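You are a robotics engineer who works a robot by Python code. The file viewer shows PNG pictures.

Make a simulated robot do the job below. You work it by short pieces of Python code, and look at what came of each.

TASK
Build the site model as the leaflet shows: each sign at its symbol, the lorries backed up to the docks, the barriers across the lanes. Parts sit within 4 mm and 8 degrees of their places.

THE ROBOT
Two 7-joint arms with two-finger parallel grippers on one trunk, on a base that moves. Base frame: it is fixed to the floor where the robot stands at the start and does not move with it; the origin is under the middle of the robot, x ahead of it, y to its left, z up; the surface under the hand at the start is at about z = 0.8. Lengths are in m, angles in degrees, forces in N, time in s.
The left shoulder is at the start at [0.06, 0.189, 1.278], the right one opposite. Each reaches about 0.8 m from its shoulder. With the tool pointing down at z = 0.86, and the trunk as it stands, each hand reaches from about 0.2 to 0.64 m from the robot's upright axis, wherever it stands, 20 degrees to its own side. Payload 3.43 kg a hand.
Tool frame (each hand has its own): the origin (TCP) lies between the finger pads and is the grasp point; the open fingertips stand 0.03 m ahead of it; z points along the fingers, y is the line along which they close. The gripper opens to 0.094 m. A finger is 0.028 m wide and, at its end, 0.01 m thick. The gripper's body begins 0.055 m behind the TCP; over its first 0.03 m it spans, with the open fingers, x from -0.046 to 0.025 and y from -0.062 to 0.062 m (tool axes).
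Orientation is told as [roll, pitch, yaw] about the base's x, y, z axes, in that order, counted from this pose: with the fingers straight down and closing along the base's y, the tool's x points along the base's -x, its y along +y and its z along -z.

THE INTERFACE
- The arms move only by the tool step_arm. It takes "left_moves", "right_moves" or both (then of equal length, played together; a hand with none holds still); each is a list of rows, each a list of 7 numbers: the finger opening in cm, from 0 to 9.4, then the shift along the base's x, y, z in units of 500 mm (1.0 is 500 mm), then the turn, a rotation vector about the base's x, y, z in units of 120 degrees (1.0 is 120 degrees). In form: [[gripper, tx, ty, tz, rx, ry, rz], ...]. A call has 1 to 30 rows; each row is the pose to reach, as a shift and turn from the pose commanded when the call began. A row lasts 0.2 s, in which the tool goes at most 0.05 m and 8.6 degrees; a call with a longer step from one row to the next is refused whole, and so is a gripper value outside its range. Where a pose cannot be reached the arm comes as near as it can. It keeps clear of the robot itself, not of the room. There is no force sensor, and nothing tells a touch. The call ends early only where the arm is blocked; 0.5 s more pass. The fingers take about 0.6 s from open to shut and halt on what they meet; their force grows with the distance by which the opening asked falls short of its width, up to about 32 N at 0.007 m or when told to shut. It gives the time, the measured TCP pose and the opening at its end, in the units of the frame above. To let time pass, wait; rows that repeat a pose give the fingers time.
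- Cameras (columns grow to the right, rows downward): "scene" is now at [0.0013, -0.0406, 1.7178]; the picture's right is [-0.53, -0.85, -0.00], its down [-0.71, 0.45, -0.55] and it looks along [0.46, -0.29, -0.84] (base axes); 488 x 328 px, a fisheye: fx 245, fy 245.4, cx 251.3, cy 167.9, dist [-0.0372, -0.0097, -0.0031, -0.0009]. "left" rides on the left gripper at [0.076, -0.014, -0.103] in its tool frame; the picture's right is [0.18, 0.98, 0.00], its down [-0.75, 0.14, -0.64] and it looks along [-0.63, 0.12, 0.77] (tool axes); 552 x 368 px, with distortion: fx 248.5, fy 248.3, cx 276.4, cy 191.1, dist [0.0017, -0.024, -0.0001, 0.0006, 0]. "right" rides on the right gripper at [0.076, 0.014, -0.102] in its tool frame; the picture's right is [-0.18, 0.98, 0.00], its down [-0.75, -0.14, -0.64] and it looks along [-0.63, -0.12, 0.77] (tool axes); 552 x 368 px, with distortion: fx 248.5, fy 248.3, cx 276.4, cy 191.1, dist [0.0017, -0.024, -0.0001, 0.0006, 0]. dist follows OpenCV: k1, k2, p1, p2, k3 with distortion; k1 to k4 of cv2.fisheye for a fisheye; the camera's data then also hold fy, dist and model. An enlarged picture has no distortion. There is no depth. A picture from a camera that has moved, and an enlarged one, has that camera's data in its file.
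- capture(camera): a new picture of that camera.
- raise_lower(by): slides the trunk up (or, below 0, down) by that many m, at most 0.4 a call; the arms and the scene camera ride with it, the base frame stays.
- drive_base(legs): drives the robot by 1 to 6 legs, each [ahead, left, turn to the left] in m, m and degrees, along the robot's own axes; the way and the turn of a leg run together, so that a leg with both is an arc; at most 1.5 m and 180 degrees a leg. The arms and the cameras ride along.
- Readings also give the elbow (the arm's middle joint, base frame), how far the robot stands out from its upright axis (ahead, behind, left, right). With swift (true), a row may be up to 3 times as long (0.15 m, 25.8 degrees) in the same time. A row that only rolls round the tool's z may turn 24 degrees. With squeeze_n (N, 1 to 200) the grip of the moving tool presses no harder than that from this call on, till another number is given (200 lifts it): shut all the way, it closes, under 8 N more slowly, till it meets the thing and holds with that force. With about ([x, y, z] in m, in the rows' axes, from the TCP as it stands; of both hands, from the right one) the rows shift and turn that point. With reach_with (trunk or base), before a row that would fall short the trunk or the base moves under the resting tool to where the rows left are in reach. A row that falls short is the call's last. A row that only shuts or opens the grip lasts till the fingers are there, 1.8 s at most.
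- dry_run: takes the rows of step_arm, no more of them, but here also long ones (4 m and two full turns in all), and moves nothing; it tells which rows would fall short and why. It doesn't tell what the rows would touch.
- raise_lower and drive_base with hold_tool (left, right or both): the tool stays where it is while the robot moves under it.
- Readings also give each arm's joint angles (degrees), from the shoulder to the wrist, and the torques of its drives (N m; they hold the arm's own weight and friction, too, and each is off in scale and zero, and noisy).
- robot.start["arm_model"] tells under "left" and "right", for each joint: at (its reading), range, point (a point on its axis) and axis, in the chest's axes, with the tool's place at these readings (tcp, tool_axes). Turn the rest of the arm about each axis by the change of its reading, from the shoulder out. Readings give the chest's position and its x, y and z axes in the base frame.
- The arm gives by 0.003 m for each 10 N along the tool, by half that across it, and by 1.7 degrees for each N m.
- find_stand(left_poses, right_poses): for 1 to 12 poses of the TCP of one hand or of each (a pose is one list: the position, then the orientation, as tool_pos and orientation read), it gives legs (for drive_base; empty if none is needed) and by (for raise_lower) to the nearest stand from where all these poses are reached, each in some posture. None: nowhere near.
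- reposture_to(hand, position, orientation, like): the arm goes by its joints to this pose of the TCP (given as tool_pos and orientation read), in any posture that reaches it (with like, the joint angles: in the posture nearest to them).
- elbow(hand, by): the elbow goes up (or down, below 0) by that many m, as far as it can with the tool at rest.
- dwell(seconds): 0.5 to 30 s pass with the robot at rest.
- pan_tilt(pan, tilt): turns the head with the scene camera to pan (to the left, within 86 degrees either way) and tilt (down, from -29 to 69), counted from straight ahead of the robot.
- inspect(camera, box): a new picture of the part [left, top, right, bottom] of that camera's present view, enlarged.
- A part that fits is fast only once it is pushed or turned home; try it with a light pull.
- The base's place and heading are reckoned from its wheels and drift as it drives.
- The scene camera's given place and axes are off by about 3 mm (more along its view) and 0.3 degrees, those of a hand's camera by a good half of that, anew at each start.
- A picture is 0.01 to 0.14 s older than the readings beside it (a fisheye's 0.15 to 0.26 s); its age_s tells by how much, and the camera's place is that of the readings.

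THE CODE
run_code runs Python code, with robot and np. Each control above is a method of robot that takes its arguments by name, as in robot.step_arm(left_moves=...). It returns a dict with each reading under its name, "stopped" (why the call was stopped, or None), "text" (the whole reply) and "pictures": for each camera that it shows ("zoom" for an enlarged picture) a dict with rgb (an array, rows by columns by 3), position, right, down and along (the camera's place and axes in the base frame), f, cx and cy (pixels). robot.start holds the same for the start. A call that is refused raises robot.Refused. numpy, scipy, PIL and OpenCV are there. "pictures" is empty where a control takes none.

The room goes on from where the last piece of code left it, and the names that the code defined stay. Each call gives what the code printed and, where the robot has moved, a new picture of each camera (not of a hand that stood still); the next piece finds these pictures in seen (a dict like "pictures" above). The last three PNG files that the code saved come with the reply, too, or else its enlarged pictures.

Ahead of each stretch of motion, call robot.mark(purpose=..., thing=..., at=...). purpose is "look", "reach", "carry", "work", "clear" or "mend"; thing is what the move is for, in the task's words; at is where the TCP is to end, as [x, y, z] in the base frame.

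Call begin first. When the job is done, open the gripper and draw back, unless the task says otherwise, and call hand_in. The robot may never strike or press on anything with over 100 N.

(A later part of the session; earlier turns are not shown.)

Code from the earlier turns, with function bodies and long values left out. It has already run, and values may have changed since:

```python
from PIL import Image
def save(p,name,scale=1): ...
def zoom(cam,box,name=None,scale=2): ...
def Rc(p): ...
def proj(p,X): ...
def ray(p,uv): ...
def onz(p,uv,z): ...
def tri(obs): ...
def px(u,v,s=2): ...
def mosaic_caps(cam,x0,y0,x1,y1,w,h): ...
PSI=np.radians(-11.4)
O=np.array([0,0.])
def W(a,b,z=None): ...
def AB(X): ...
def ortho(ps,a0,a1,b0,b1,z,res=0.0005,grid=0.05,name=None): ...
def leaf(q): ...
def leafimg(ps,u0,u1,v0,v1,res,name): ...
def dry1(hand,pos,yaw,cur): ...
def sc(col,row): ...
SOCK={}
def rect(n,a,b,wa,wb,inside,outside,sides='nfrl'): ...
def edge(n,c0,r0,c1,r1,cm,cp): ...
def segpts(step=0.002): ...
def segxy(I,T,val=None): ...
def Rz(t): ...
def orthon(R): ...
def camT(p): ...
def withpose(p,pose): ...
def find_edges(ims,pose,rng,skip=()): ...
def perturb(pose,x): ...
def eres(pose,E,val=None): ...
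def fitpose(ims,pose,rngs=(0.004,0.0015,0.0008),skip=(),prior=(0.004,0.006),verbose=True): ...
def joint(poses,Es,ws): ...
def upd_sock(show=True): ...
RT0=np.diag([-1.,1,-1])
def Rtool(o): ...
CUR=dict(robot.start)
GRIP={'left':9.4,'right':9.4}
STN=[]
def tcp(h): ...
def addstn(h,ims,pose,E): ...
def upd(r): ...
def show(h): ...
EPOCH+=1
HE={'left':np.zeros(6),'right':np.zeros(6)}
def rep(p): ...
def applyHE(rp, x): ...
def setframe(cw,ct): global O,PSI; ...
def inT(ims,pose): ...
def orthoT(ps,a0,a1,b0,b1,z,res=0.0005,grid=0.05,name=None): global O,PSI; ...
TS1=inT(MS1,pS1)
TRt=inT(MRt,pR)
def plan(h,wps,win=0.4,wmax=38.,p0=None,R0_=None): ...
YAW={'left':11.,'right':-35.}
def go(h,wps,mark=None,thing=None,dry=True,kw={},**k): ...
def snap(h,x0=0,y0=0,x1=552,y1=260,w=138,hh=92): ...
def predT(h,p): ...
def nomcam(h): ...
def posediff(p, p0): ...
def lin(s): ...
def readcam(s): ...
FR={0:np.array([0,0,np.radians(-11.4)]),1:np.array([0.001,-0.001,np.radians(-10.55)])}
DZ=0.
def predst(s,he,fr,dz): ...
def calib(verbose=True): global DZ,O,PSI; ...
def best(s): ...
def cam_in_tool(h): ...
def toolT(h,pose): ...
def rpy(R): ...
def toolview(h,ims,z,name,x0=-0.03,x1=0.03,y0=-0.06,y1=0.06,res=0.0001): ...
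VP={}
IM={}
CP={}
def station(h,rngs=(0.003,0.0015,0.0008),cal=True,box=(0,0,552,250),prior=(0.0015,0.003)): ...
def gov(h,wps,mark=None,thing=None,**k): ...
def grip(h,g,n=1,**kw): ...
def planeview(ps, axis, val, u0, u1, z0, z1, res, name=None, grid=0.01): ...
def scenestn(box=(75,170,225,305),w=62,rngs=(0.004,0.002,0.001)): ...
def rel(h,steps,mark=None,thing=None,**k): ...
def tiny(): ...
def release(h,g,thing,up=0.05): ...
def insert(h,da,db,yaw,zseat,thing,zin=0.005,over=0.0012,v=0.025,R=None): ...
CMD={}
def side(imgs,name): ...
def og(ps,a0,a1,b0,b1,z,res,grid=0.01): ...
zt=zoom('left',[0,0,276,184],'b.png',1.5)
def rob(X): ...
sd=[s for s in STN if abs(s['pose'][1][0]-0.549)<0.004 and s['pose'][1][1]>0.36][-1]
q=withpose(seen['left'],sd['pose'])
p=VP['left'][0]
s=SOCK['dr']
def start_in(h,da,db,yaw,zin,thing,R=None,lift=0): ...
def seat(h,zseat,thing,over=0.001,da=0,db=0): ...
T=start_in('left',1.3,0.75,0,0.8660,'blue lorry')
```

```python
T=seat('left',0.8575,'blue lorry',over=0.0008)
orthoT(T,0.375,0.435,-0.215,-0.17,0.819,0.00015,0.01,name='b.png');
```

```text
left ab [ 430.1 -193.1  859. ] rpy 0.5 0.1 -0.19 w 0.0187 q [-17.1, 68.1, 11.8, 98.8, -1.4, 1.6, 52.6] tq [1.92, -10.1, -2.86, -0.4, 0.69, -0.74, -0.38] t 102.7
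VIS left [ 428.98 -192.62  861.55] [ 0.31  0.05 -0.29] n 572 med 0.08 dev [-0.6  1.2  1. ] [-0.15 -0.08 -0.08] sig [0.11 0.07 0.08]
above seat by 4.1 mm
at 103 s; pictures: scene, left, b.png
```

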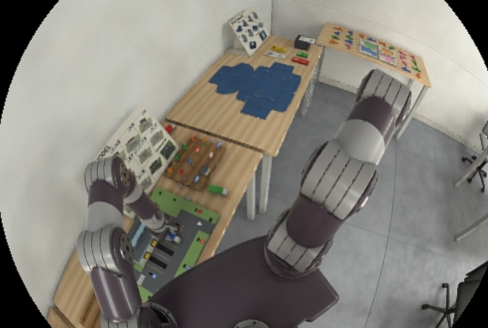

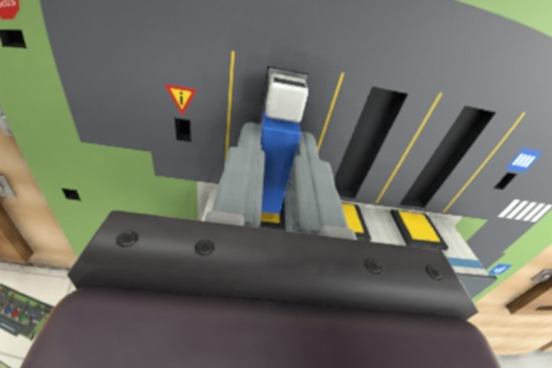

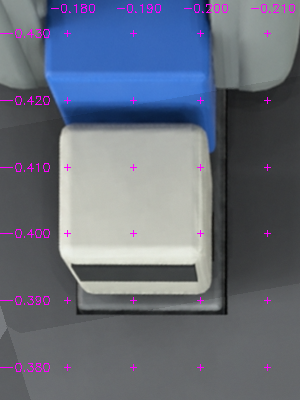

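```python
def go2(wl,wr,mark,thing,at):
    rl,yl=plan('left',wl,p0=VP['left'][0],R0_=VP['left'][1]); rr,yr=plan('right',wr,p0=VP['right'][0],R0_=VP['right'][1])
    n=max(len(rl),len(rr)); rl+= [rl[-1]]*(n-len(rl)); rr+=[rr[-1]]*(n-len(rr))
    t=robot.dry_run(left_moves=rl,right_moves=rr)['text']
    if 'would fall short' in t: print(t); raise RuntimeError('dry')
    robot.mark(purpose=mark,thing=thing,at=[round(float(v),4) for v in W(*at)])
    r=upd(robot.step_arm(left_moves=rl,right_moves=rr))
    for h,w,rows,y in (('left',wl,rl,yl),('right',wr,rr,yr)):
        GRIP[h]=rows[-1][0]; YAW[h]=y; VP[h]=(np.array(w[-1][0],float),Rz(np.radians(w[-1][1]))@RT0); show(h)
def fromread(h):
    p,R=tcp(h); VP[h]=(AB(p)-[0,0,DZ],Rz(-PSI)@R); YAW[h]=rpy(VP[h][1])[2]+360*round((YAW[h]-rpy(VP[h][1])[2])/360)
VP['left']=CMD['left']; p=VP['left'][0]
gov('left',[(p+[0,0,0.005],0,0,0.05)],'clear','blue lorry',win=0.19)
grip('left',3.6); fromread('right'); show('right')
go2([((p[0],p[1],0.91),0,3.6,0.12),((0.41,-0.12,0.98),0,3.6,0.2),((0.46,0.19,1.05),0,3.6,0.22)],
    [((0.20,-0.50,1.0),-5,6,0.18),((0.3495,-0.4554,0.935),10.8,4.6,0.15),((0.3495,-0.4554,0.885),10.8,4.6,0.08)],'reach','green lorry',(0.3495,-0.4554,0.885))
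T=station('right',box=(0,0,552,330))
toolview('right',T,VP['right'][0][2]-0.8418,'a.png',-0.045,0.065,-0.04,0.04,0.00015)
```

```text
left ab [ 429.9 -193.   859.2] rpy 0.5 0.1 -0.2 w 0.0187 q [-17.1, 67.7, 12.2, 98.9, -2.0, 1.5, 53.2] tq [2.49, -16.72, -4.58, -0.05, 0.01, -0.01, 0.02] t 103.3
left ab [ 429.9 -192.8  858.4] rpy 0.1 -0.1 -0.2 w 0.0358 q [-17.0, 67.6, 12.6, 99.0, -2.9, 0.8, 54.0] tq [1.3, -17.45, -4.7, -0.57, 0.01, -0.12, 0.13] t 103.9
right ab [ -98.4 -575.5 1055.4] rpy 0.2 0.1 -34.3 w 0.094 q [71.6, 19.6, 37.3, 96.6, -0.1, 26.5, -71.5] tq [0.13, -9.34, -9.42, -4.64, 0.06, 0.01, 0.07] t 103.9
left ab [ 462.3  191.3 1045.5] rpy -0.1 0.0 -0.2 w 0.0358 q [58.3, 25.5, 15.6, 130.9, 0.8, 7.9, -25.0] tq [1.31, -11.69, -4.35, -0.91, 0.04, -0.19, 0.15] t 109.0
right ab [ 350.5 -454.1  883.5] rpy 0.0 0.1 10.6 w 0.046 q [-1.7, 56.0, 32.9, 71.4, -0.3, 19.6, -43.0] tq [-0.24, -12.85, -9.16, -4.07, 0.05, 0.09, 0.09] t 109.0
VIS right [ 350.13 -454.35  885.46] [ 0.01  0.08 10.56] n 161 med 0.05 dev [ 0.1 -0.2  0.1] [ 0.02 -0.05 -0.  ] sig [0.17 0.14 0.28]
at 109 s; pictures: scene, right, left, a.png
```

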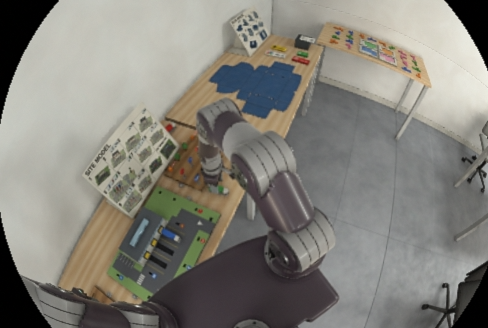

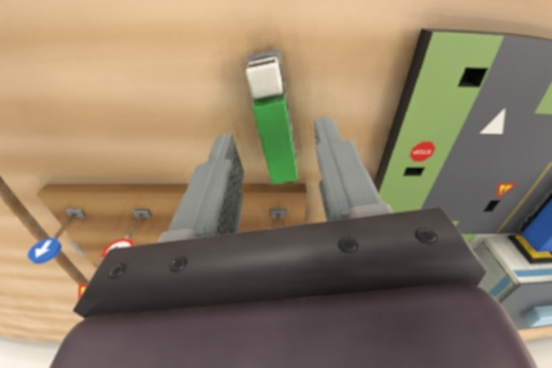

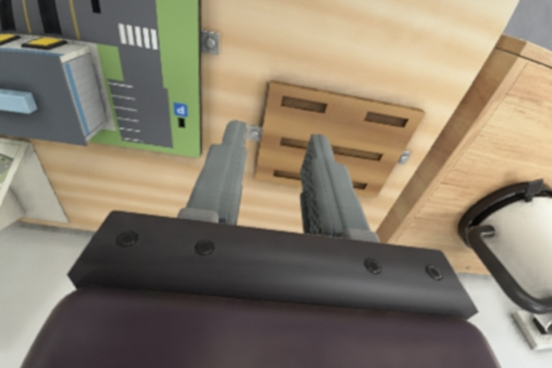

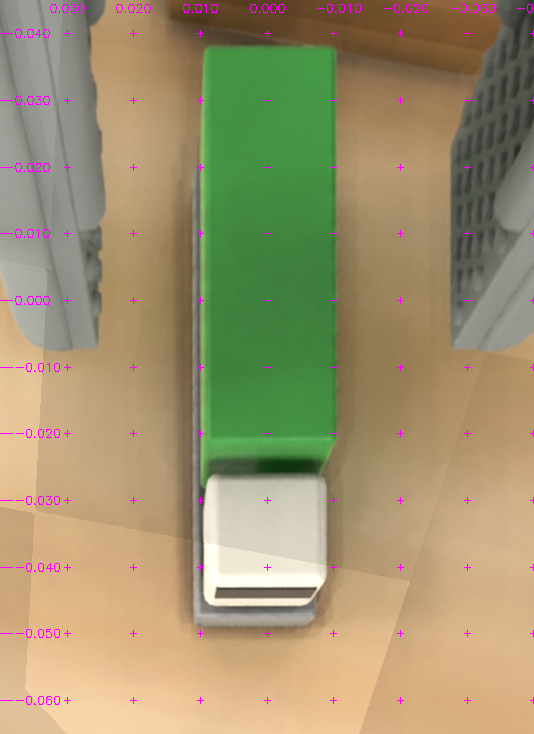

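```python
p=VP['right'][0]
gov('right',[((p[0]-0.0007,p[1]-0.0005,0.854),10.7,3.8,0.06)],'reach','green lorry')
grip('right',0); p=VP['right'][0]
s=SOCK['dl']
gov('right',[((p[0],p[1],0.895),10.7,0,0.08),((0.355,-0.40,0.92),8,0,0.14),((0.385,-0.11,0.922),0,0,0.17),((s[0]-0.004,s[1],0.895),0,0,0.10),((s[0],s[1],0.874),0,0,0.04)],'carry','green lorry')
SKIP={'wb','wr','wl','wf','dr','dl'}
T=station('right',box=(0,0,552,330))
toolview('right',T,0.0505,'a.png',0.0,0.06,-0.02,0.02,0.0001)
orthoT(T,0.375,0.435,-0.095,-0.05,0.819,0.0001,0.01,name='b.png'); print(CP['right'][1],cam_in_tool('right')[1])
```

```text
right ab [ 349.1 -455.1  852.5] rpy -0.2 -0.1 11.0 w 0.0379 q [-1.6, 61.4, 32.7, 67.7, -0.3, 17.9, -43.5] tq [-0.23, -12.68, -9.21, -3.79, -0.08, 0.03, 0.16] t 110.8
right ab [ 349.1 -454.6  852.9] rpy -0.2 0.0 11.0 w 0.0191 q [-1.7, 61.3, 32.7, 67.7, -0.5, 18.0, -43.2] tq [0.44, -12.07, -9.3, -3.92, 0.09, -0.1, 0.09] t 111.5
right ab [427.1 -72.5 873.6] rpy -0.2 0.0 0.3 w 0.0191 q [-54.5, 64.5, 27.4, 61.2, -0.3, 26.9, 20.2] tq [0.24, -13.87, -10.18, -4.42, 0.16, -0.08, 0.06] t 116.2
VIS right [427.82 -72.83 875.17] [-0.2  -0.06  0.26] n 576 med 0.07 dev [ 0.3 -0.5  0.4] [-0.02 -0.02  0.  ] sig [0.09 0.07 0.07]
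[ 0.3531 -0.0592  0.9776] [ 0.0746  0.0136 -0.1025]
at 116 s; pictures: scene, right, a.png, b.png
```

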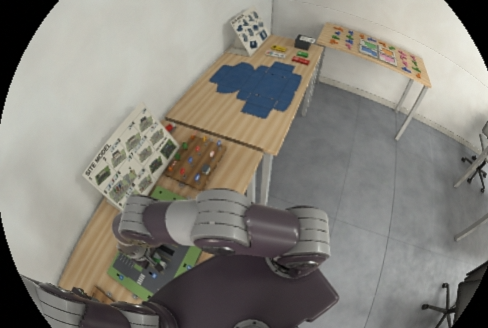

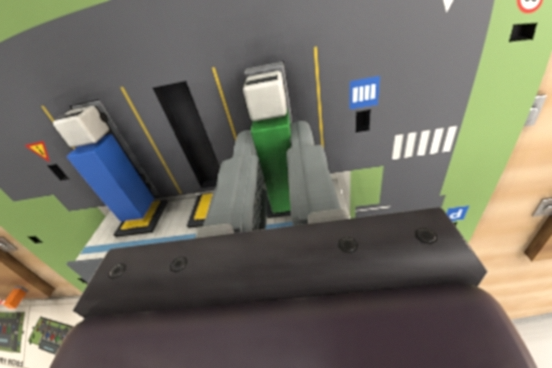

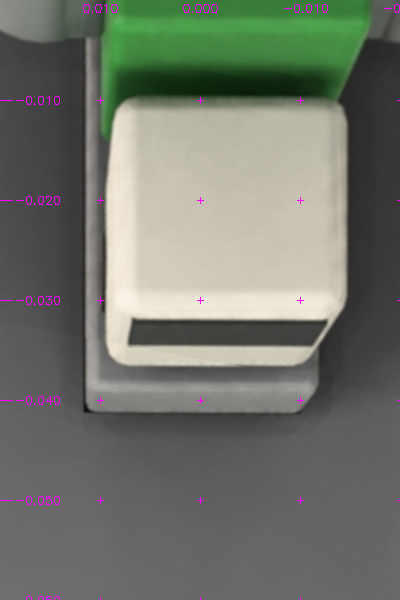

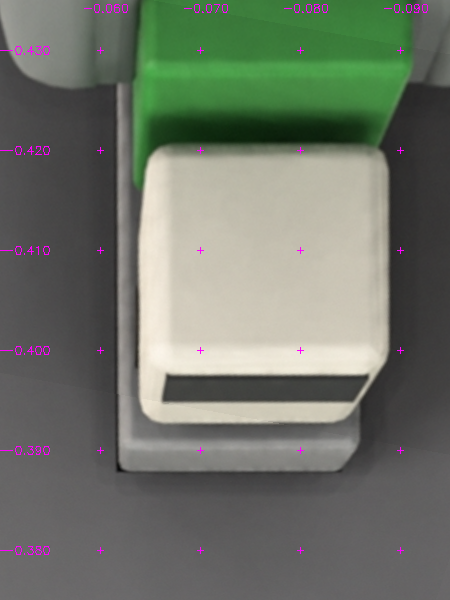

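```python
T=start_in('right',1.7,-0.3,0,0.8665,'green lorry')
orthoT(T,0.375,0.435,-0.095,-0.05,0.819,0.00015,0.01,name='b.png');
```

```text
right ab [430.1 -73.3 864. ] rpy -0.2 0.0 0.29 w 0.0191 q [-54.5, 66.6, 26.8, 59.5, -0.3, 27.0, 20.1] tq [0.37, -13.65, -10.48, -5.32, 0.02, -0.04, 0.12] t 117.9
VIS right [429.51 -73.06 865.81] [-0.16 -0.01  0.29] n 534 med 0.05 dev [-0.4  0.3 -0. ] [ 0.03 -0.02 -0.  ] sig [0.1  0.08 0.08]
actual-asked mm [-0.01  0.07 -0.69]
at 118 s; pictures: scene, right, b.png
```

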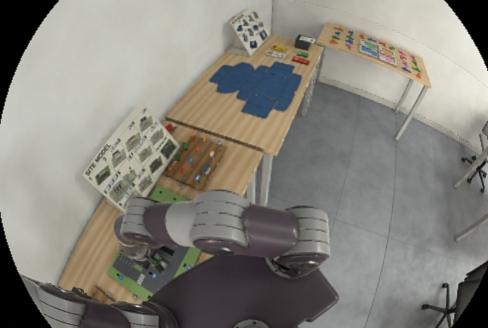

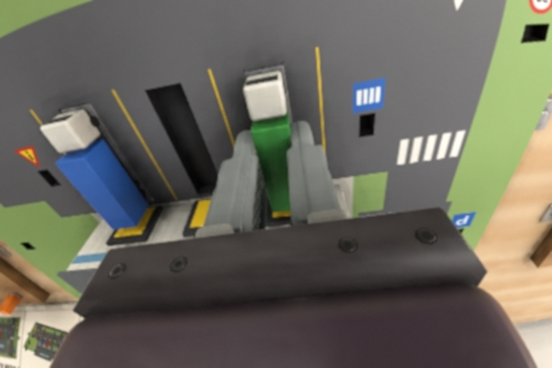

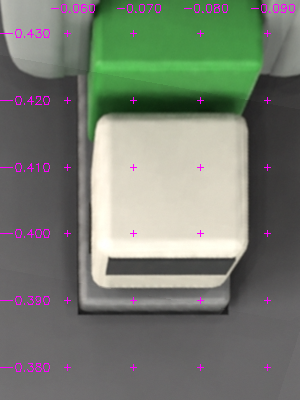

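```python
T=seat('right',0.8615,'green lorry',over=0.0005)
orthoT(T,0.375,0.435,-0.095,-0.05,0.819,0.00015,0.01,name='b.png');
assert VP['right'][0][2]<0.8632
VP['right']=CMD['right']; p=VP['right'][0]
release('right',3.6,'green lorry')
gov('right',[((p[0],p[1],0.91),0,3.6,0.12),((0.45,-0.16,0.975),15,4.2,0.16)],'clear','green lorry')
def robT():
    x,y,hd=CUR['robot x, y, heading']; return AB([x,y]),hd-np.degrees(PSI)
def leg_to(a,b,th):
    c,h0=robT(); d=np.array([a,b])-c; t=th-h0; m=np.radians(h0+t/2); sn=np.sinc(np.radians(t/2)/np.pi)
    v=Rz(-m)[:2,:2]@d/sn; return [round(float(v[0]),4),round(float(v[1]),4),round(float(t),1)]
print(robT(),leg_to(0.102,-0.379,45))
T=station('right',box=(0,0,552,250)); keep=CP['right']
robot.mark(purpose='reach',thing='red lorry',at=[float(v) for v in W(0.745,-0.66,0.855)])
r=upd(robot.drive_base(legs=[leg_to(0.102,-0.379,45)],hold_tool='right')); print(r['text'])
```

```text
right ab [429.8 -72.1 860.3] rpy -0.2 0.0 0.2 w 0.0191 q [-54.5, 67.4, 26.6, 58.9, -0.4, 27.0, 20.3] tq [-0.3, -12.89, -9.66, -4.9, -0.04, -0.16, 0.15] t 118.9
VIS right [429.53 -72.77 862.09] [-0.22 -0.01  0.24] n 523 med 0.05 dev [ 0.  -0.6 -0.2] [0.04 0.01 0.05] sig [0.1  0.08 0.08]
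above seat by 0.6 mm
right ab [429.5 -71.8 857.4] rpy -0.3 0.2 -0.3 w 0.0358 q [-54.5, 67.6, 26.5, 58.7, -0.5, 27.2, 20.9] tq [0.22, -14.48, -9.65, -3.93, 0.15, -0.02, 0.09] t 119.5
right ab [ 450.8 -158.5  973.7] rpy -0.1 -0.2 14.8 w 0.0418 q [-43.2, 47.7, 27.8, 72.1, 0.0, 32.1, -5.9] tq [-0.77, -12.78, -10.49, -5.46, -0.08, 0.03, 0.18] t 121.6
(array([ 0.0551, -0.041 ]), np.float64(-34.49904860317057)) [0.0171, -0.3699, 79.5]
VIS right [ 450.89 -159.16  975.08] [-0.07 -0.21 14.84] n 712 med 0.06 dev [ 0.3 -0.5 -0.4] [0.03 0.03 0.04] sig [0.15 0.12 0.08]
t: 133.1
left_tool_pos: [-0.0213, 0.0574, 1.0462]
left_orientation: [-0.2, 0.0, 67.1]
left_width: 0.0358
left_joint angles: [58.1, 25.5, 15.6, 130.8, 0.8, 8.0, -24.7]
left_joint torques: [1.62, -11.28, -4.51, -1.05, 0.1, -0.07, 0.09]
left_elbow: [-0.0202, -0.0161, 1.5178]
right_tool_pos: [0.4193, -0.2637, 0.973]
right_orientation: [0.0, -0.1, 2.9]
right_width: 0.0418
right_joint angles: [-16.2, 31.7, 39.4, 93.1, 0.2, 15.8, 46.2]
right_joint torques: [0.01, -10.38, -9.13, -3.32, 0.02, 0.02, 0.14]
right_elbow: [0.3514, -0.3448, 1.4297]
trunk travel left (down, up): [-0.848, 0.142]
robot x, y, heading: [0.0351, -0.4078, 33.1]
stands out: [0.448, 0.262, 0.474, 0.269]
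chest position: [0.0356, -0.4039, 1.2763]
chest axes: [[0.8378, 0.5461, -0.001], [-0.5461, 0.8377, -0.0013], [0.0002, 0.0016, 1.0]]
head pan, tilt: [-32.3, 56.8]
cut short: leg 1
at 133 s; pictures: scene, right, left, b.png
```

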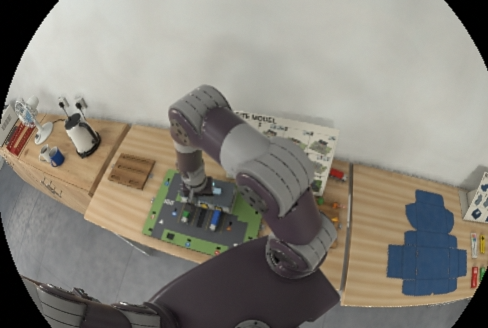

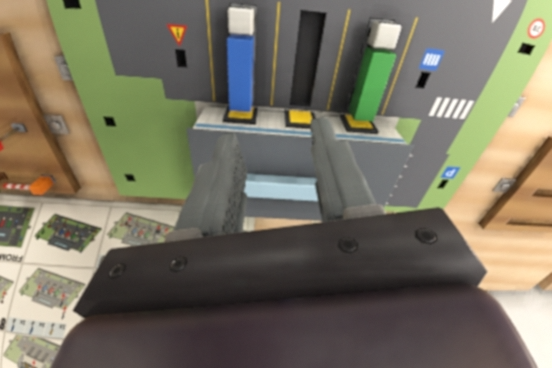

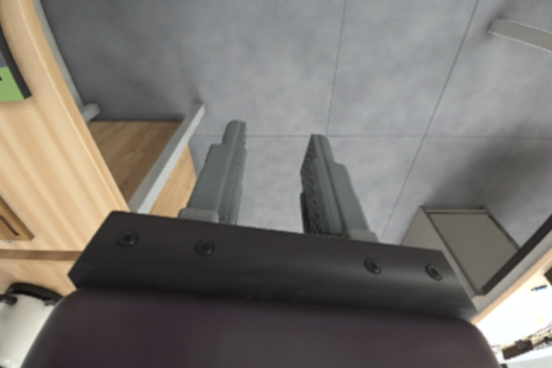

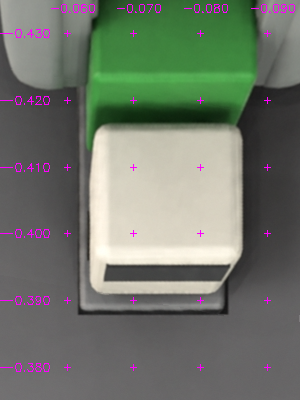

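```python
def reloc(h,inits=()):
    global EPOCH,O,PSI
    ims=snap(h,0,0,552,250); s=dict(h=h,rep=rep(ims[0]),tcp=tcp(h),ep=EPOCH+1)
    cands=[predst(s,HE[h],FR[EPOCH],DZ),*inits]; res=[]
    for c in cands:
        try:
            po,E=fitpose(ims,c,(0.012,0.007,0.004,0.002,0.0008),SKIP,prior=(0.02,0.02),verbose=False); res.append((int((abs(eres(po,E))<0.0003).sum()),po,E))
        except Exception as e: print(e)
    print([x[0] for x in res]); _,s['pose'],s['E']=max(res,key=lambda x:x[0])
    EPOCH+=1; setframe(applyHE(readcam(s),HE[h]),s['pose']); FR[EPOCH]=np.r_[O,PSI]; STN.append(s); calib()
    b=best(s); VP[h]=toolT(h,b); CP[h]=b; IM[h]=inT(ims,b); YAW[h]=rpy(VP[h][1])[2]+360*round((YAW[h]-rpy(VP[h][1])[2])/360)
    print('VIS',(1000*VP[h][0]).round(2),rpy(VP[h][1]).round(2),'robot',robT()); return IM[h]
T=reloc('right',[keep])
TS=scenestn(box=(140,140,360,262),rngs=(0.008,0.004,0.002,0.001))
side([og(TS,0.68,0.82,-0.73,-0.57,0.8418,0.0003,0.02),og(TS1,0.68,0.82,-0.73,-0.57,0.8418,0.0003,0.02)],'a.png')
```

```text
[680, 680]
frame O [ 15.67 -10.36] psi -12.488 dz -1.54 tilt [ 0.046 -0.13  -0.   ]
HE {'left': [0.52, 0.83, 0.62, -0.06, 0.032, 0.101], 'right': [-0.49, 1.14, 1.27, -0.02, 0.085, 0.088]} dz -1.58 O [ 15.73 -10.36] psi -12.489
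VIS [ 449.02 -159.58  975.22] [-0.02  0.03 15.34] robot (array([ 0.1049, -0.3838]), np.float64(45.58930028016896))
scene n 840 med 0.13 [ 0.1365 -0.4088  1.7175]
at 133 s; pictures: a.png
```

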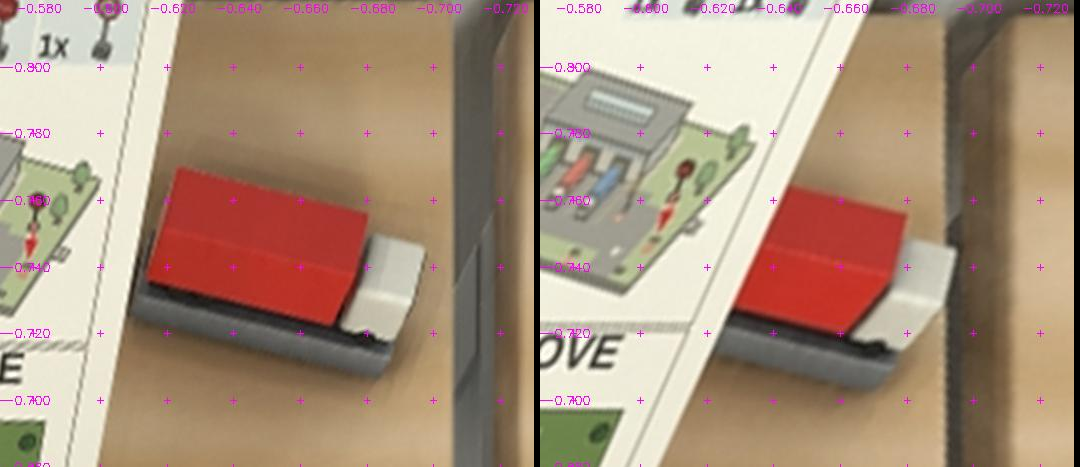

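```python
gov('right',[((0.53,-0.56,0.975),65,4.6,0.22),((0.69,-0.668,0.955),76.4,4.6,0.18),((0.7505,-0.662,0.925),76.4,4.6,0.12),((0.7505,-0.662,0.885),76.4,4.6,0.07)],'reach','red lorry')
T=station('right',box=(0,0,552,330))
toolview('right',T,VP['right'][0][2]-0.8418,'a.png',-0.05,0.06,-0.04,0.04,0.00018)
zz=zoom('scene',[290,120,380,210],'b.png',1.5)
```

```text
right ab [ 749.9 -662.2  883.5] rpy -0.1 0.1 76.29 w 0.0449 q [67.8, 68.7, 31.6, 37.9, 0.0, 41.6, -98.6] tq [-0.87, -15.08, -10.48, -5.55, -0.02, -0.04, 0.19] t 138.6
VIS right [ 749.14 -662.41  885.59] [-0.17 -0.11 76.26] n 21 med 0.13 dev [-0.4 -0.1 -0.1] [ 0.09 -0.09  0.06] sig [0.45 0.49 0.5 ]
at 139 s; pictures: scene, right, a.png, b.png
```

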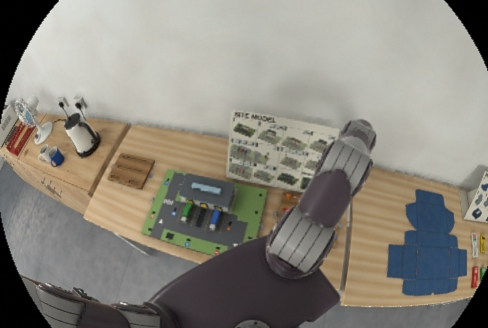

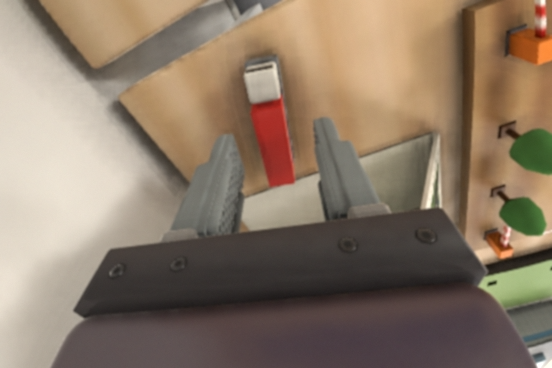

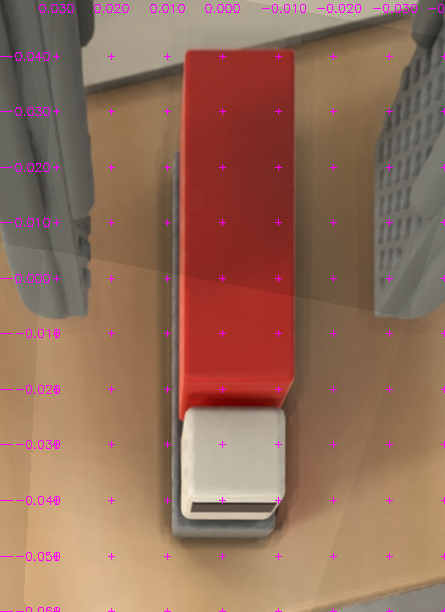

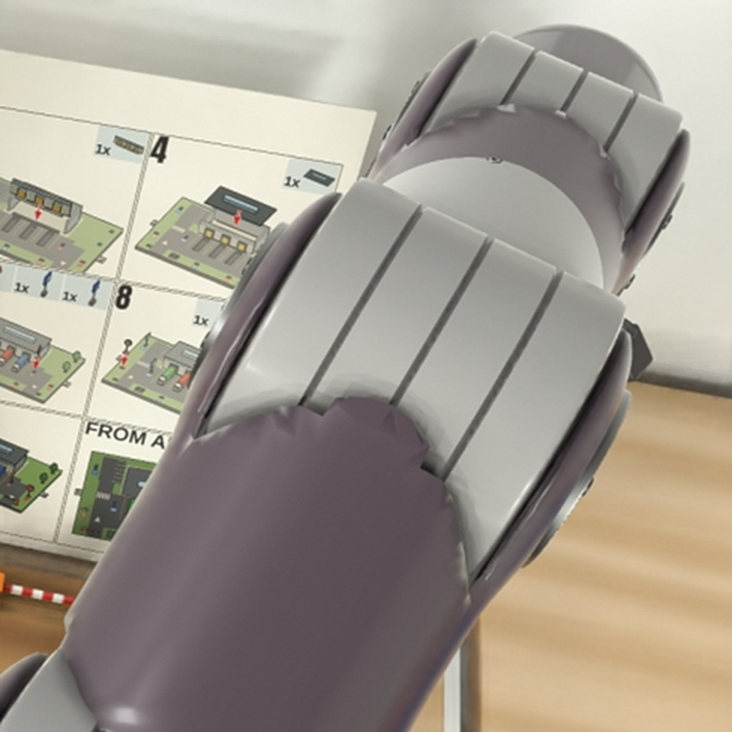

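```python
p=VP['right'][0]+[0.0031,-0.0008,0]
gov('right',[((p[0],p[1],0.876),76.3,4.2,0.04),((p[0],p[1],0.8545),76.3,3.8,0.06)],'reach','red lorry')
grip('right',0)
s=SOCK['dm']
gov('right',[((p[0],p[1],0.93),76.3,0,0.11),((0.67,-0.666,0.955),74,0,0.18),((0.53,-0.56,0.955),55,0,0.22),((0.43,-0.25,0.945),10,0,0.22),((s[0]-0.008,s[1],0.92),0,0,0.16),((s[0]-0.002,s[1],0.874),0,0,0.07)],'carry','red lorry')
SKIP={'wb','wr','wl','wf','dr','dl','dm'}
T=station('right',box=(0,0,552,330))
orthoT(T,0.375,0.435,-0.155,-0.11,0.819,0.0001,0.01,name='b.png'); print(CP['right'][1],cam_in_tool('right')[1])
```

```text
right ab [ 755.  -663.7  851.6] rpy 0.3 0.1 76.34 w 0.039 q [67.7, 77.7, 26.9, 32.5, 0.0, 43.1, -98.5] tq [0.12, -15.1, -10.18, -5.96, 0.01, -0.04, 0.16] t 140.1
right ab [ 754.8 -663.9  851.8] rpy 0.3 0.1 76.34 w 0.0192 q [67.7, 77.8, 26.9, 32.4, -0.1, 43.1, -98.5] tq [-0.29, -15.19, -9.95, -5.6, -0.02, -0.08, 0.16] t 140.7
right ab [ 428.7 -131.2  870.8] rpy 0.4 0.1 -0.06 w 0.0191 q [-20.9, 77.3, -12.0, 110.7, 4.5, 3.6, 62.0] tq [0.14, -13.3, -7.79, -1.21, 0.06, -0.05, 0.12] t 147.6
VIS right [ 428.25 -131.62  873.66] [ 0.32  0.08 -0.01] n 542 med 0.04 dev [ 0.3 -0.3  0.5] [-0.05 -0.04  0.04] sig [0.08 0.09 0.06]
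[ 0.3538 -0.1186  0.9763] [ 0.0746  0.0135 -0.1025]
at 148 s; pictures: scene, right, b.png
```

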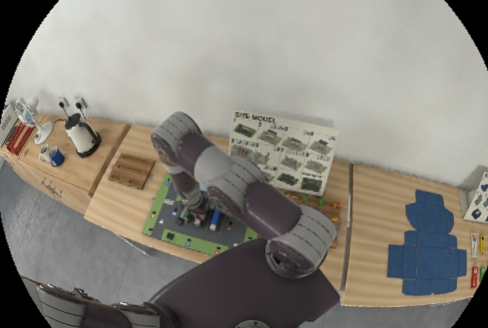

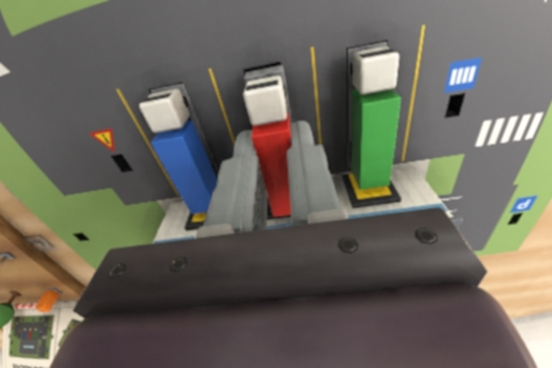

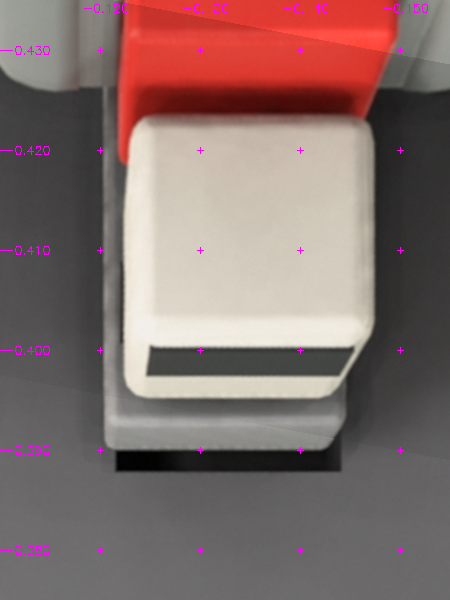

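```python
T=start_in('right',-0.5,-1.3,0,0.8655,'red lorry')
orthoT(T,0.375,0.435,-0.155,-0.11,0.819,0.00015,0.01,name='b.png');
```

```text
right ab [ 427.4 -134.1  866.8] rpy -0.3 0.0 0.06 w 0.0191 q [-21.1, 78.1, -11.8, 109.7, -1.9, 4.4, 68.5] tq [-2.12, -8.89, -4.97, -1.53, 0.41, -0.23, 0.09] t 148.9
VIS right [ 427.65 -133.84  869.87] [-0.42 -0.06 -0.03] n 516 med 0.05 dev [ 0.2 -0.1  0.1] [-0.06 -0.07 -0.  ] sig [0.09 0.09 0.07]
actual-asked mm [-0.1  -0.93  4.37]
at 149 s; pictures: scene, right, b.png
```

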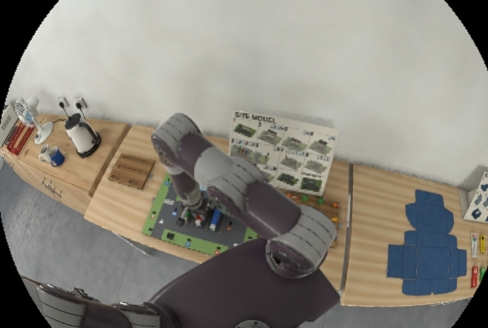

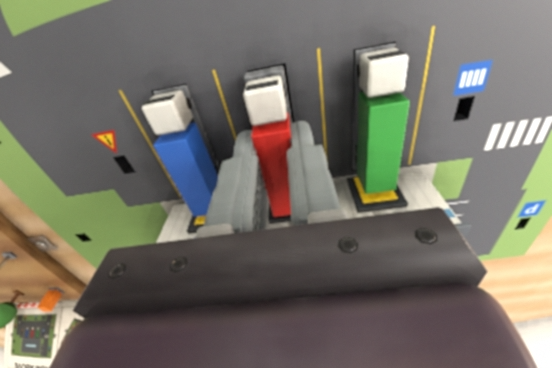

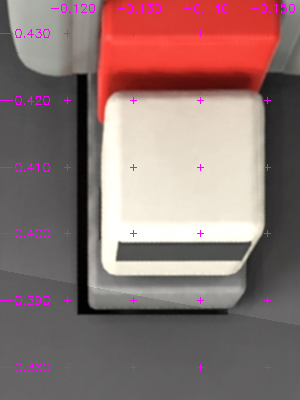

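```python
VP['right']=CMD['right']
rel('right',[(0,0,5.8,0,0.02),(0,0.9,5.8,0,0.005)],'mend','red lorry')
T=station('right',box=(0,0,552,250))
orthoT(T,0.375,0.435,-0.155,-0.11,0.819,0.00012,0.01,name='b.png');
```

```text
right ab [ 428.8 -135.3  868.9] rpy -0.3 0.0 0.06 w 0.0191 q [-21.1, 77.5, -11.6, 110.3, -0.9, 3.9, 67.5] tq [-0.37, -12.65, -8.0, -2.09, 0.11, 0.02, 0.11] t 150.1
VIS right [ 427.19 -134.26  871.23] [-0.27 -0.04 -0.02] n 527 med 0.05 dev [-1.1  0.5  0.1] [-0.04  0.   -0.06] sig [0.09 0.09 0.07]
at 150 s; pictures: scene, b.png
```

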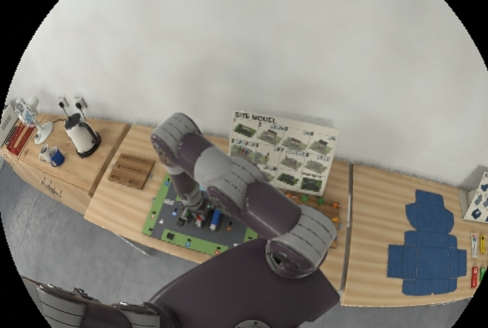

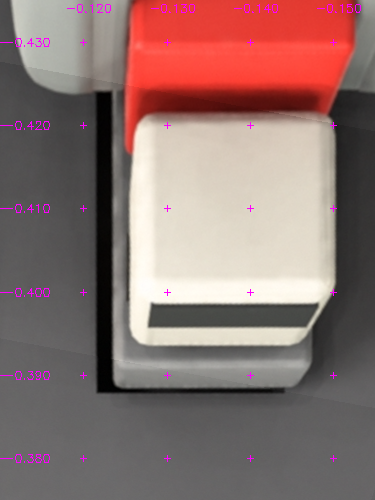

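```python
rel('right',[(0.4,0.9,-1.0,0,0.006),(0.5,1.4,-2.8,0,0.006),(0.5,2.3,-3.8,0,0.003)],'mend','red lorry')
CMD['right']=VP['right']
T=station('right',box=(0,0,552,250))
orthoT(T,0.375,0.435,-0.155,-0.11,0.819,0.00015,0.01,name='b.png');
```

```text
right ab [ 428.4 -133.   866. ] rpy -0.5 0.1 -0.05 w 0.0191 q [-21.1, 78.3, -11.7, 109.1, -0.5, 4.7, 67.2] tq [0.51, -13.79, -9.58, -3.62, 0.09, -0.42, 0.1] t 151.5
VIS right [ 427.79 -131.92  867.71] [-0.52  0.06 -0.06] n 506 med 0.05 dev [-0.5  0.3  0.2] [-0.   -0.01  0.01] sig [0.09 0.09 0.07]
at 152 s; pictures: scene, right, b.png
```

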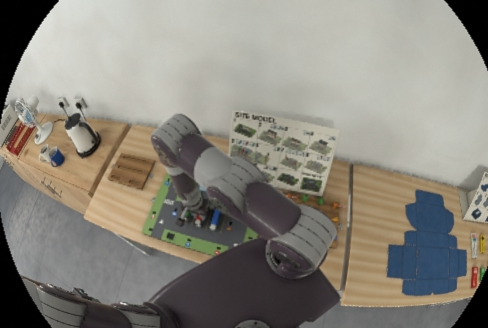

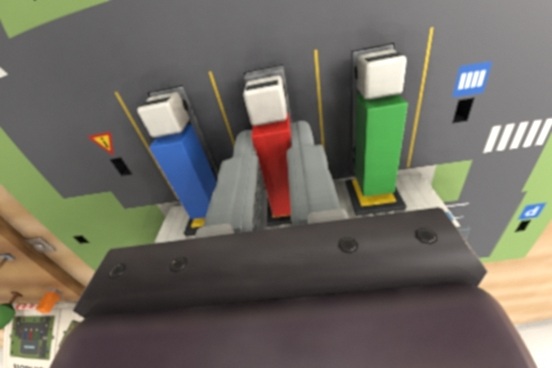

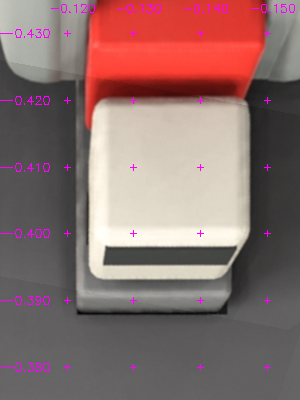

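```python
T=seat('right',0.8618,'red lorry',over=0.0006,db=-0.7)
side([og(T,0.375,0.435,-0.21,-0.055,0.819,0.0002)],'a.png')
side([og(TS1,0.42,0.63,-0.68,-0.43,0.82,0.0004,0.02),og(TRt,0.42,0.63,-0.68,-0.43,0.82,0.0004,0.02)],'b.png')
i1=planeview(TS1,'a',0.593,-0.70,-0.43,0.80,0.89,0.00025,'_t.jpg'); a1=np.array(Image.open('_t.jpg'))
i2=planeview(TRt,'a',0.5165,-0.70,-0.43,0.80,0.89,0.00025,'_t.jpg'); a2=np.array(Image.open('_t.jpg'))
i3=planeview(TRt,'a',0.4415,-0.70,-0.43,0.80,0.89,0.00025,'_t.jpg'); a3=np.array(Image.open('_t.jpg'))
Image.fromarray(np.vstack([a1,a2,a3])).save('c.png')
```

```text
right ab [ 427.4 -133.1  859.9] rpy -0.3 0.1 -0.15 w 0.0191 q [-21.0, 79.3, -11.4, 108.2, 0.5, 4.2, 66.1] tq [1.12, -13.18, -8.39, -3.06, 0.05, -0.34, -0.01] t 152.7
VIS right [ 427.8  -132.14  861.21] [-0.35  0.06 -0.03] n 474 med 0.05 dev [ 0.5  0.3 -0.1] [-0.06 -0.01  0.07] sig [0.09 0.09 0.07]
above seat by -0.6 mm
at 153 s; pictures: scene, right, a.png, b.png, c.png
```

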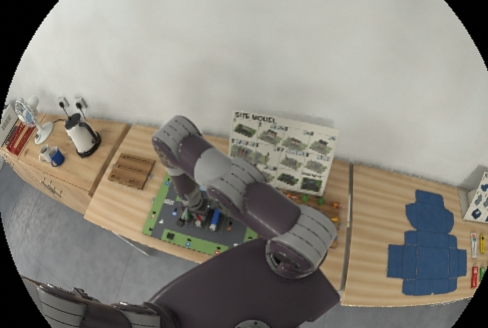

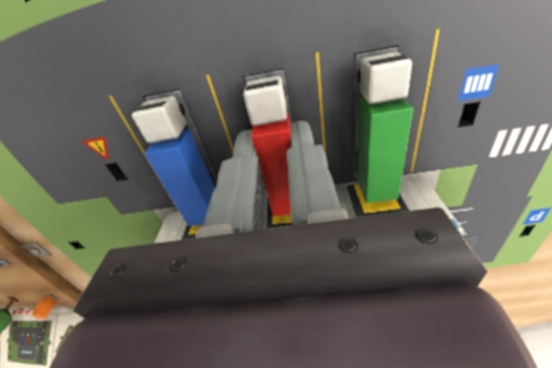

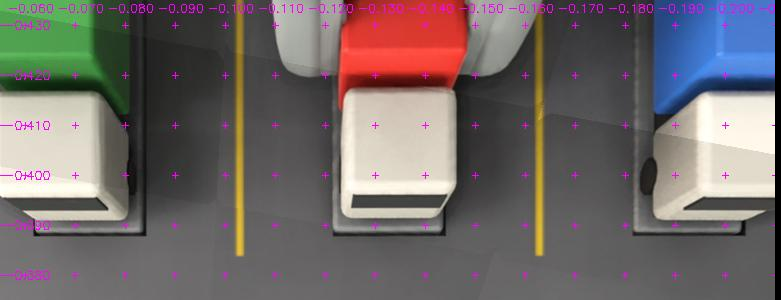

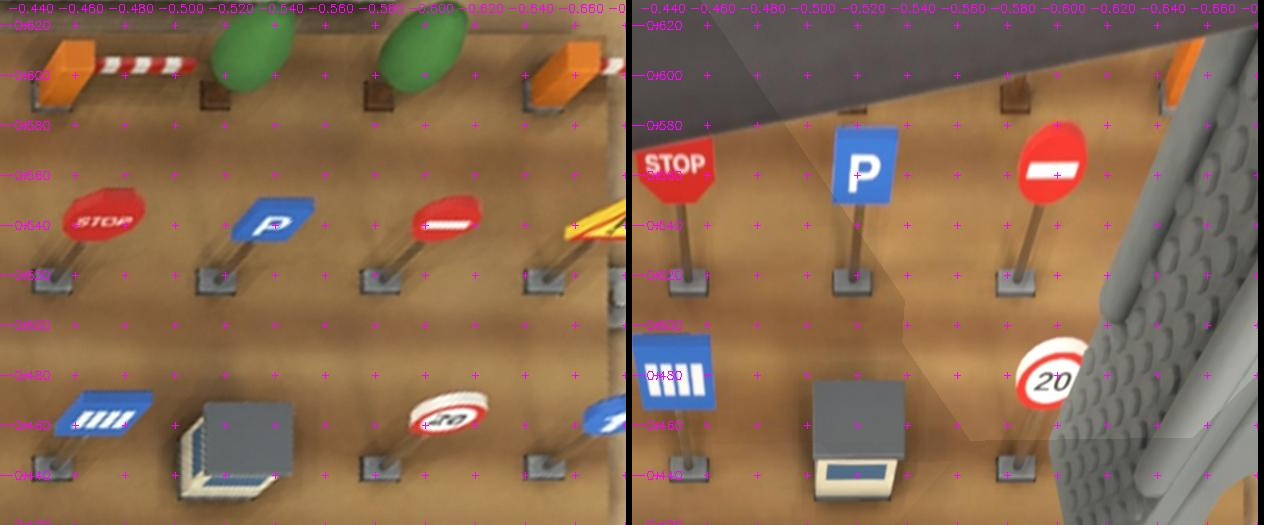

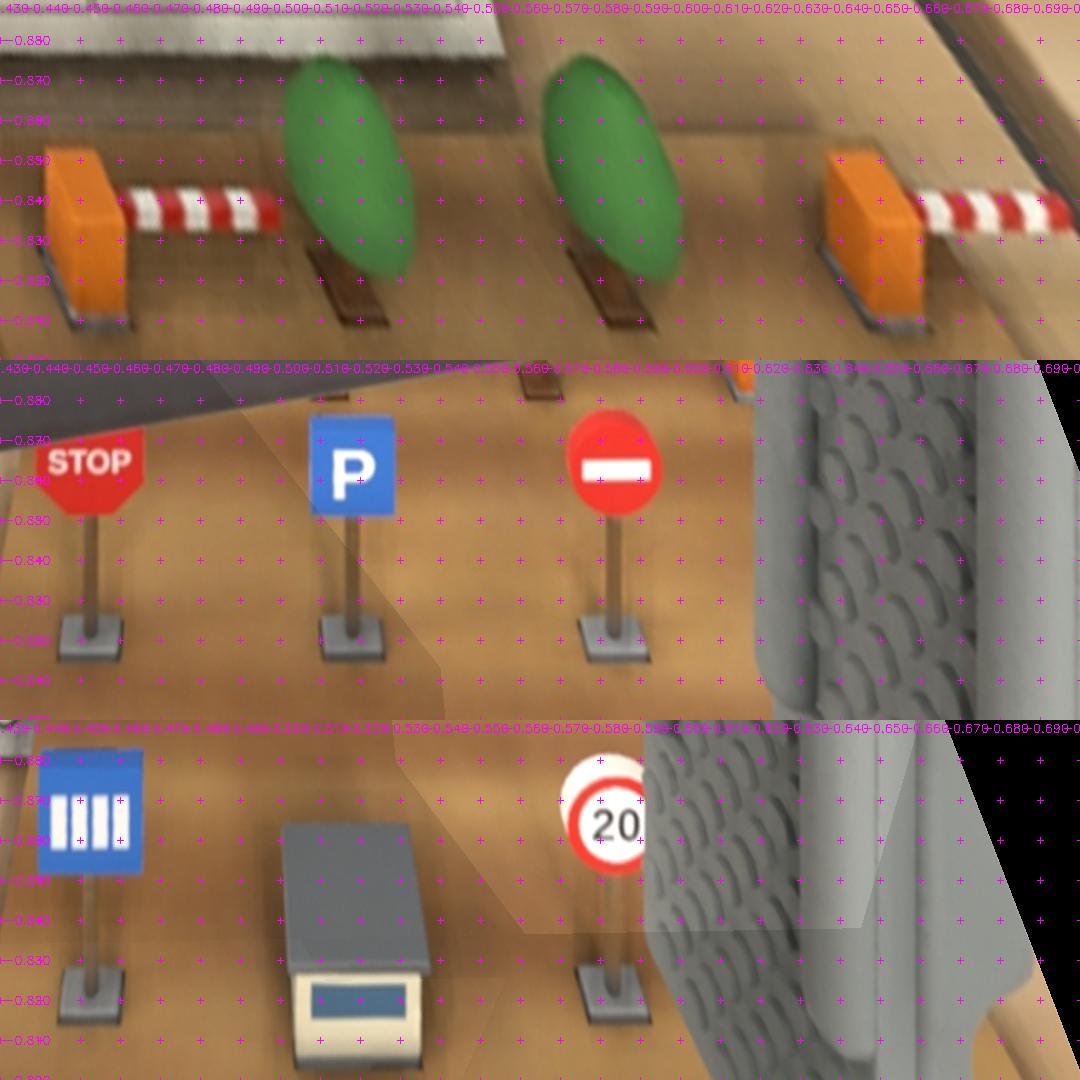

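```python
VA={}
_station=station
def station(h,**k):
    T=_station(h,**k); VA[h]=VP[h]; o=rpy(VP[h][1])
    yw=YAW[h] if abs((o[2]-YAW[h]+180)%360-180)<0.8 else o[2]
    if max(abs(o[0]),abs(o[1]))<0.65: VP[h]=(VP[h][0],Rz(np.radians(yw))@RT0)   # small tilts are joint lag: leave them
    return T
TRAY={n:(a,b) for a,row in ((0.5935,('bar1','treeA','treeB','bar2')),(0.5188,('stop','P','noent','warn')),(0.4438,('cross','booth','s20','arrow'))) for n,b in zip(row,(-0.4526,-0.5181,-0.5837,-0.649))}
VP['right']=(CMD['right'][0],VP['right'][1]); p=VP['right'][0]
release('right',3.6,'red lorry')
a,b=TRAY['treeA']
gov('right',[((p[0],p[1],0.925),0,3.6,0.12),((0.46,-0.28,0.955),35,4.6,0.2),((a,b,0.945),90,4.8,0.2),((a,b,0.905),90,4.8,0.08)],'reach','tree')
T=station('right',box=(0,0,552,368))
orthoT(T,0.50,0.64,-0.58,-0.44,0.8185,0.0002,0.01,name='a.png'); print(CP['right'][1])
def toW(ps): # pictures posed in the table frame -> base frame
    return [withpose(p,(Rc(p)@Rz(-PSI),W(*p['position']))) for p in ps]
leafimg(toW(T),0.19,0.42,0,0.19,0.0002,'b.png')
```

```text
right ab [ 429.3 -132.   858.6] rpy -0.4 0.1 -0.04 w 0.0357 q [-20.9, 79.3, -11.5, 108.0, -0.2, 4.5, 66.7] tq [-0.79, -13.24, -7.72, -1.25, -0.06, -0.06, 0.13] t 153.3
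right ab [ 594.8 -517.3  902.1] rpy 0.5 -0.2 90.16 w 0.0481 q [54.1, 64.9, -0.7, 119.9, -1.7, -3.7, -97.0] tq [-0.6, -11.62, -6.44, -0.48, 0.09, -0.03, 0.12] t 158.4
VIS right [ 594.24 -516.57  903.74] [ 0.48 -0.27 90.17] n 107 med 0.07 dev [-0.2  0.2 -0.1] [ 0.01 -0.02  0.02] sig [0.31 0.32 0.35]
[ 0.5818 -0.5916  1.006 ]
at 158 s; pictures: scene, right, a.png, b.png
```

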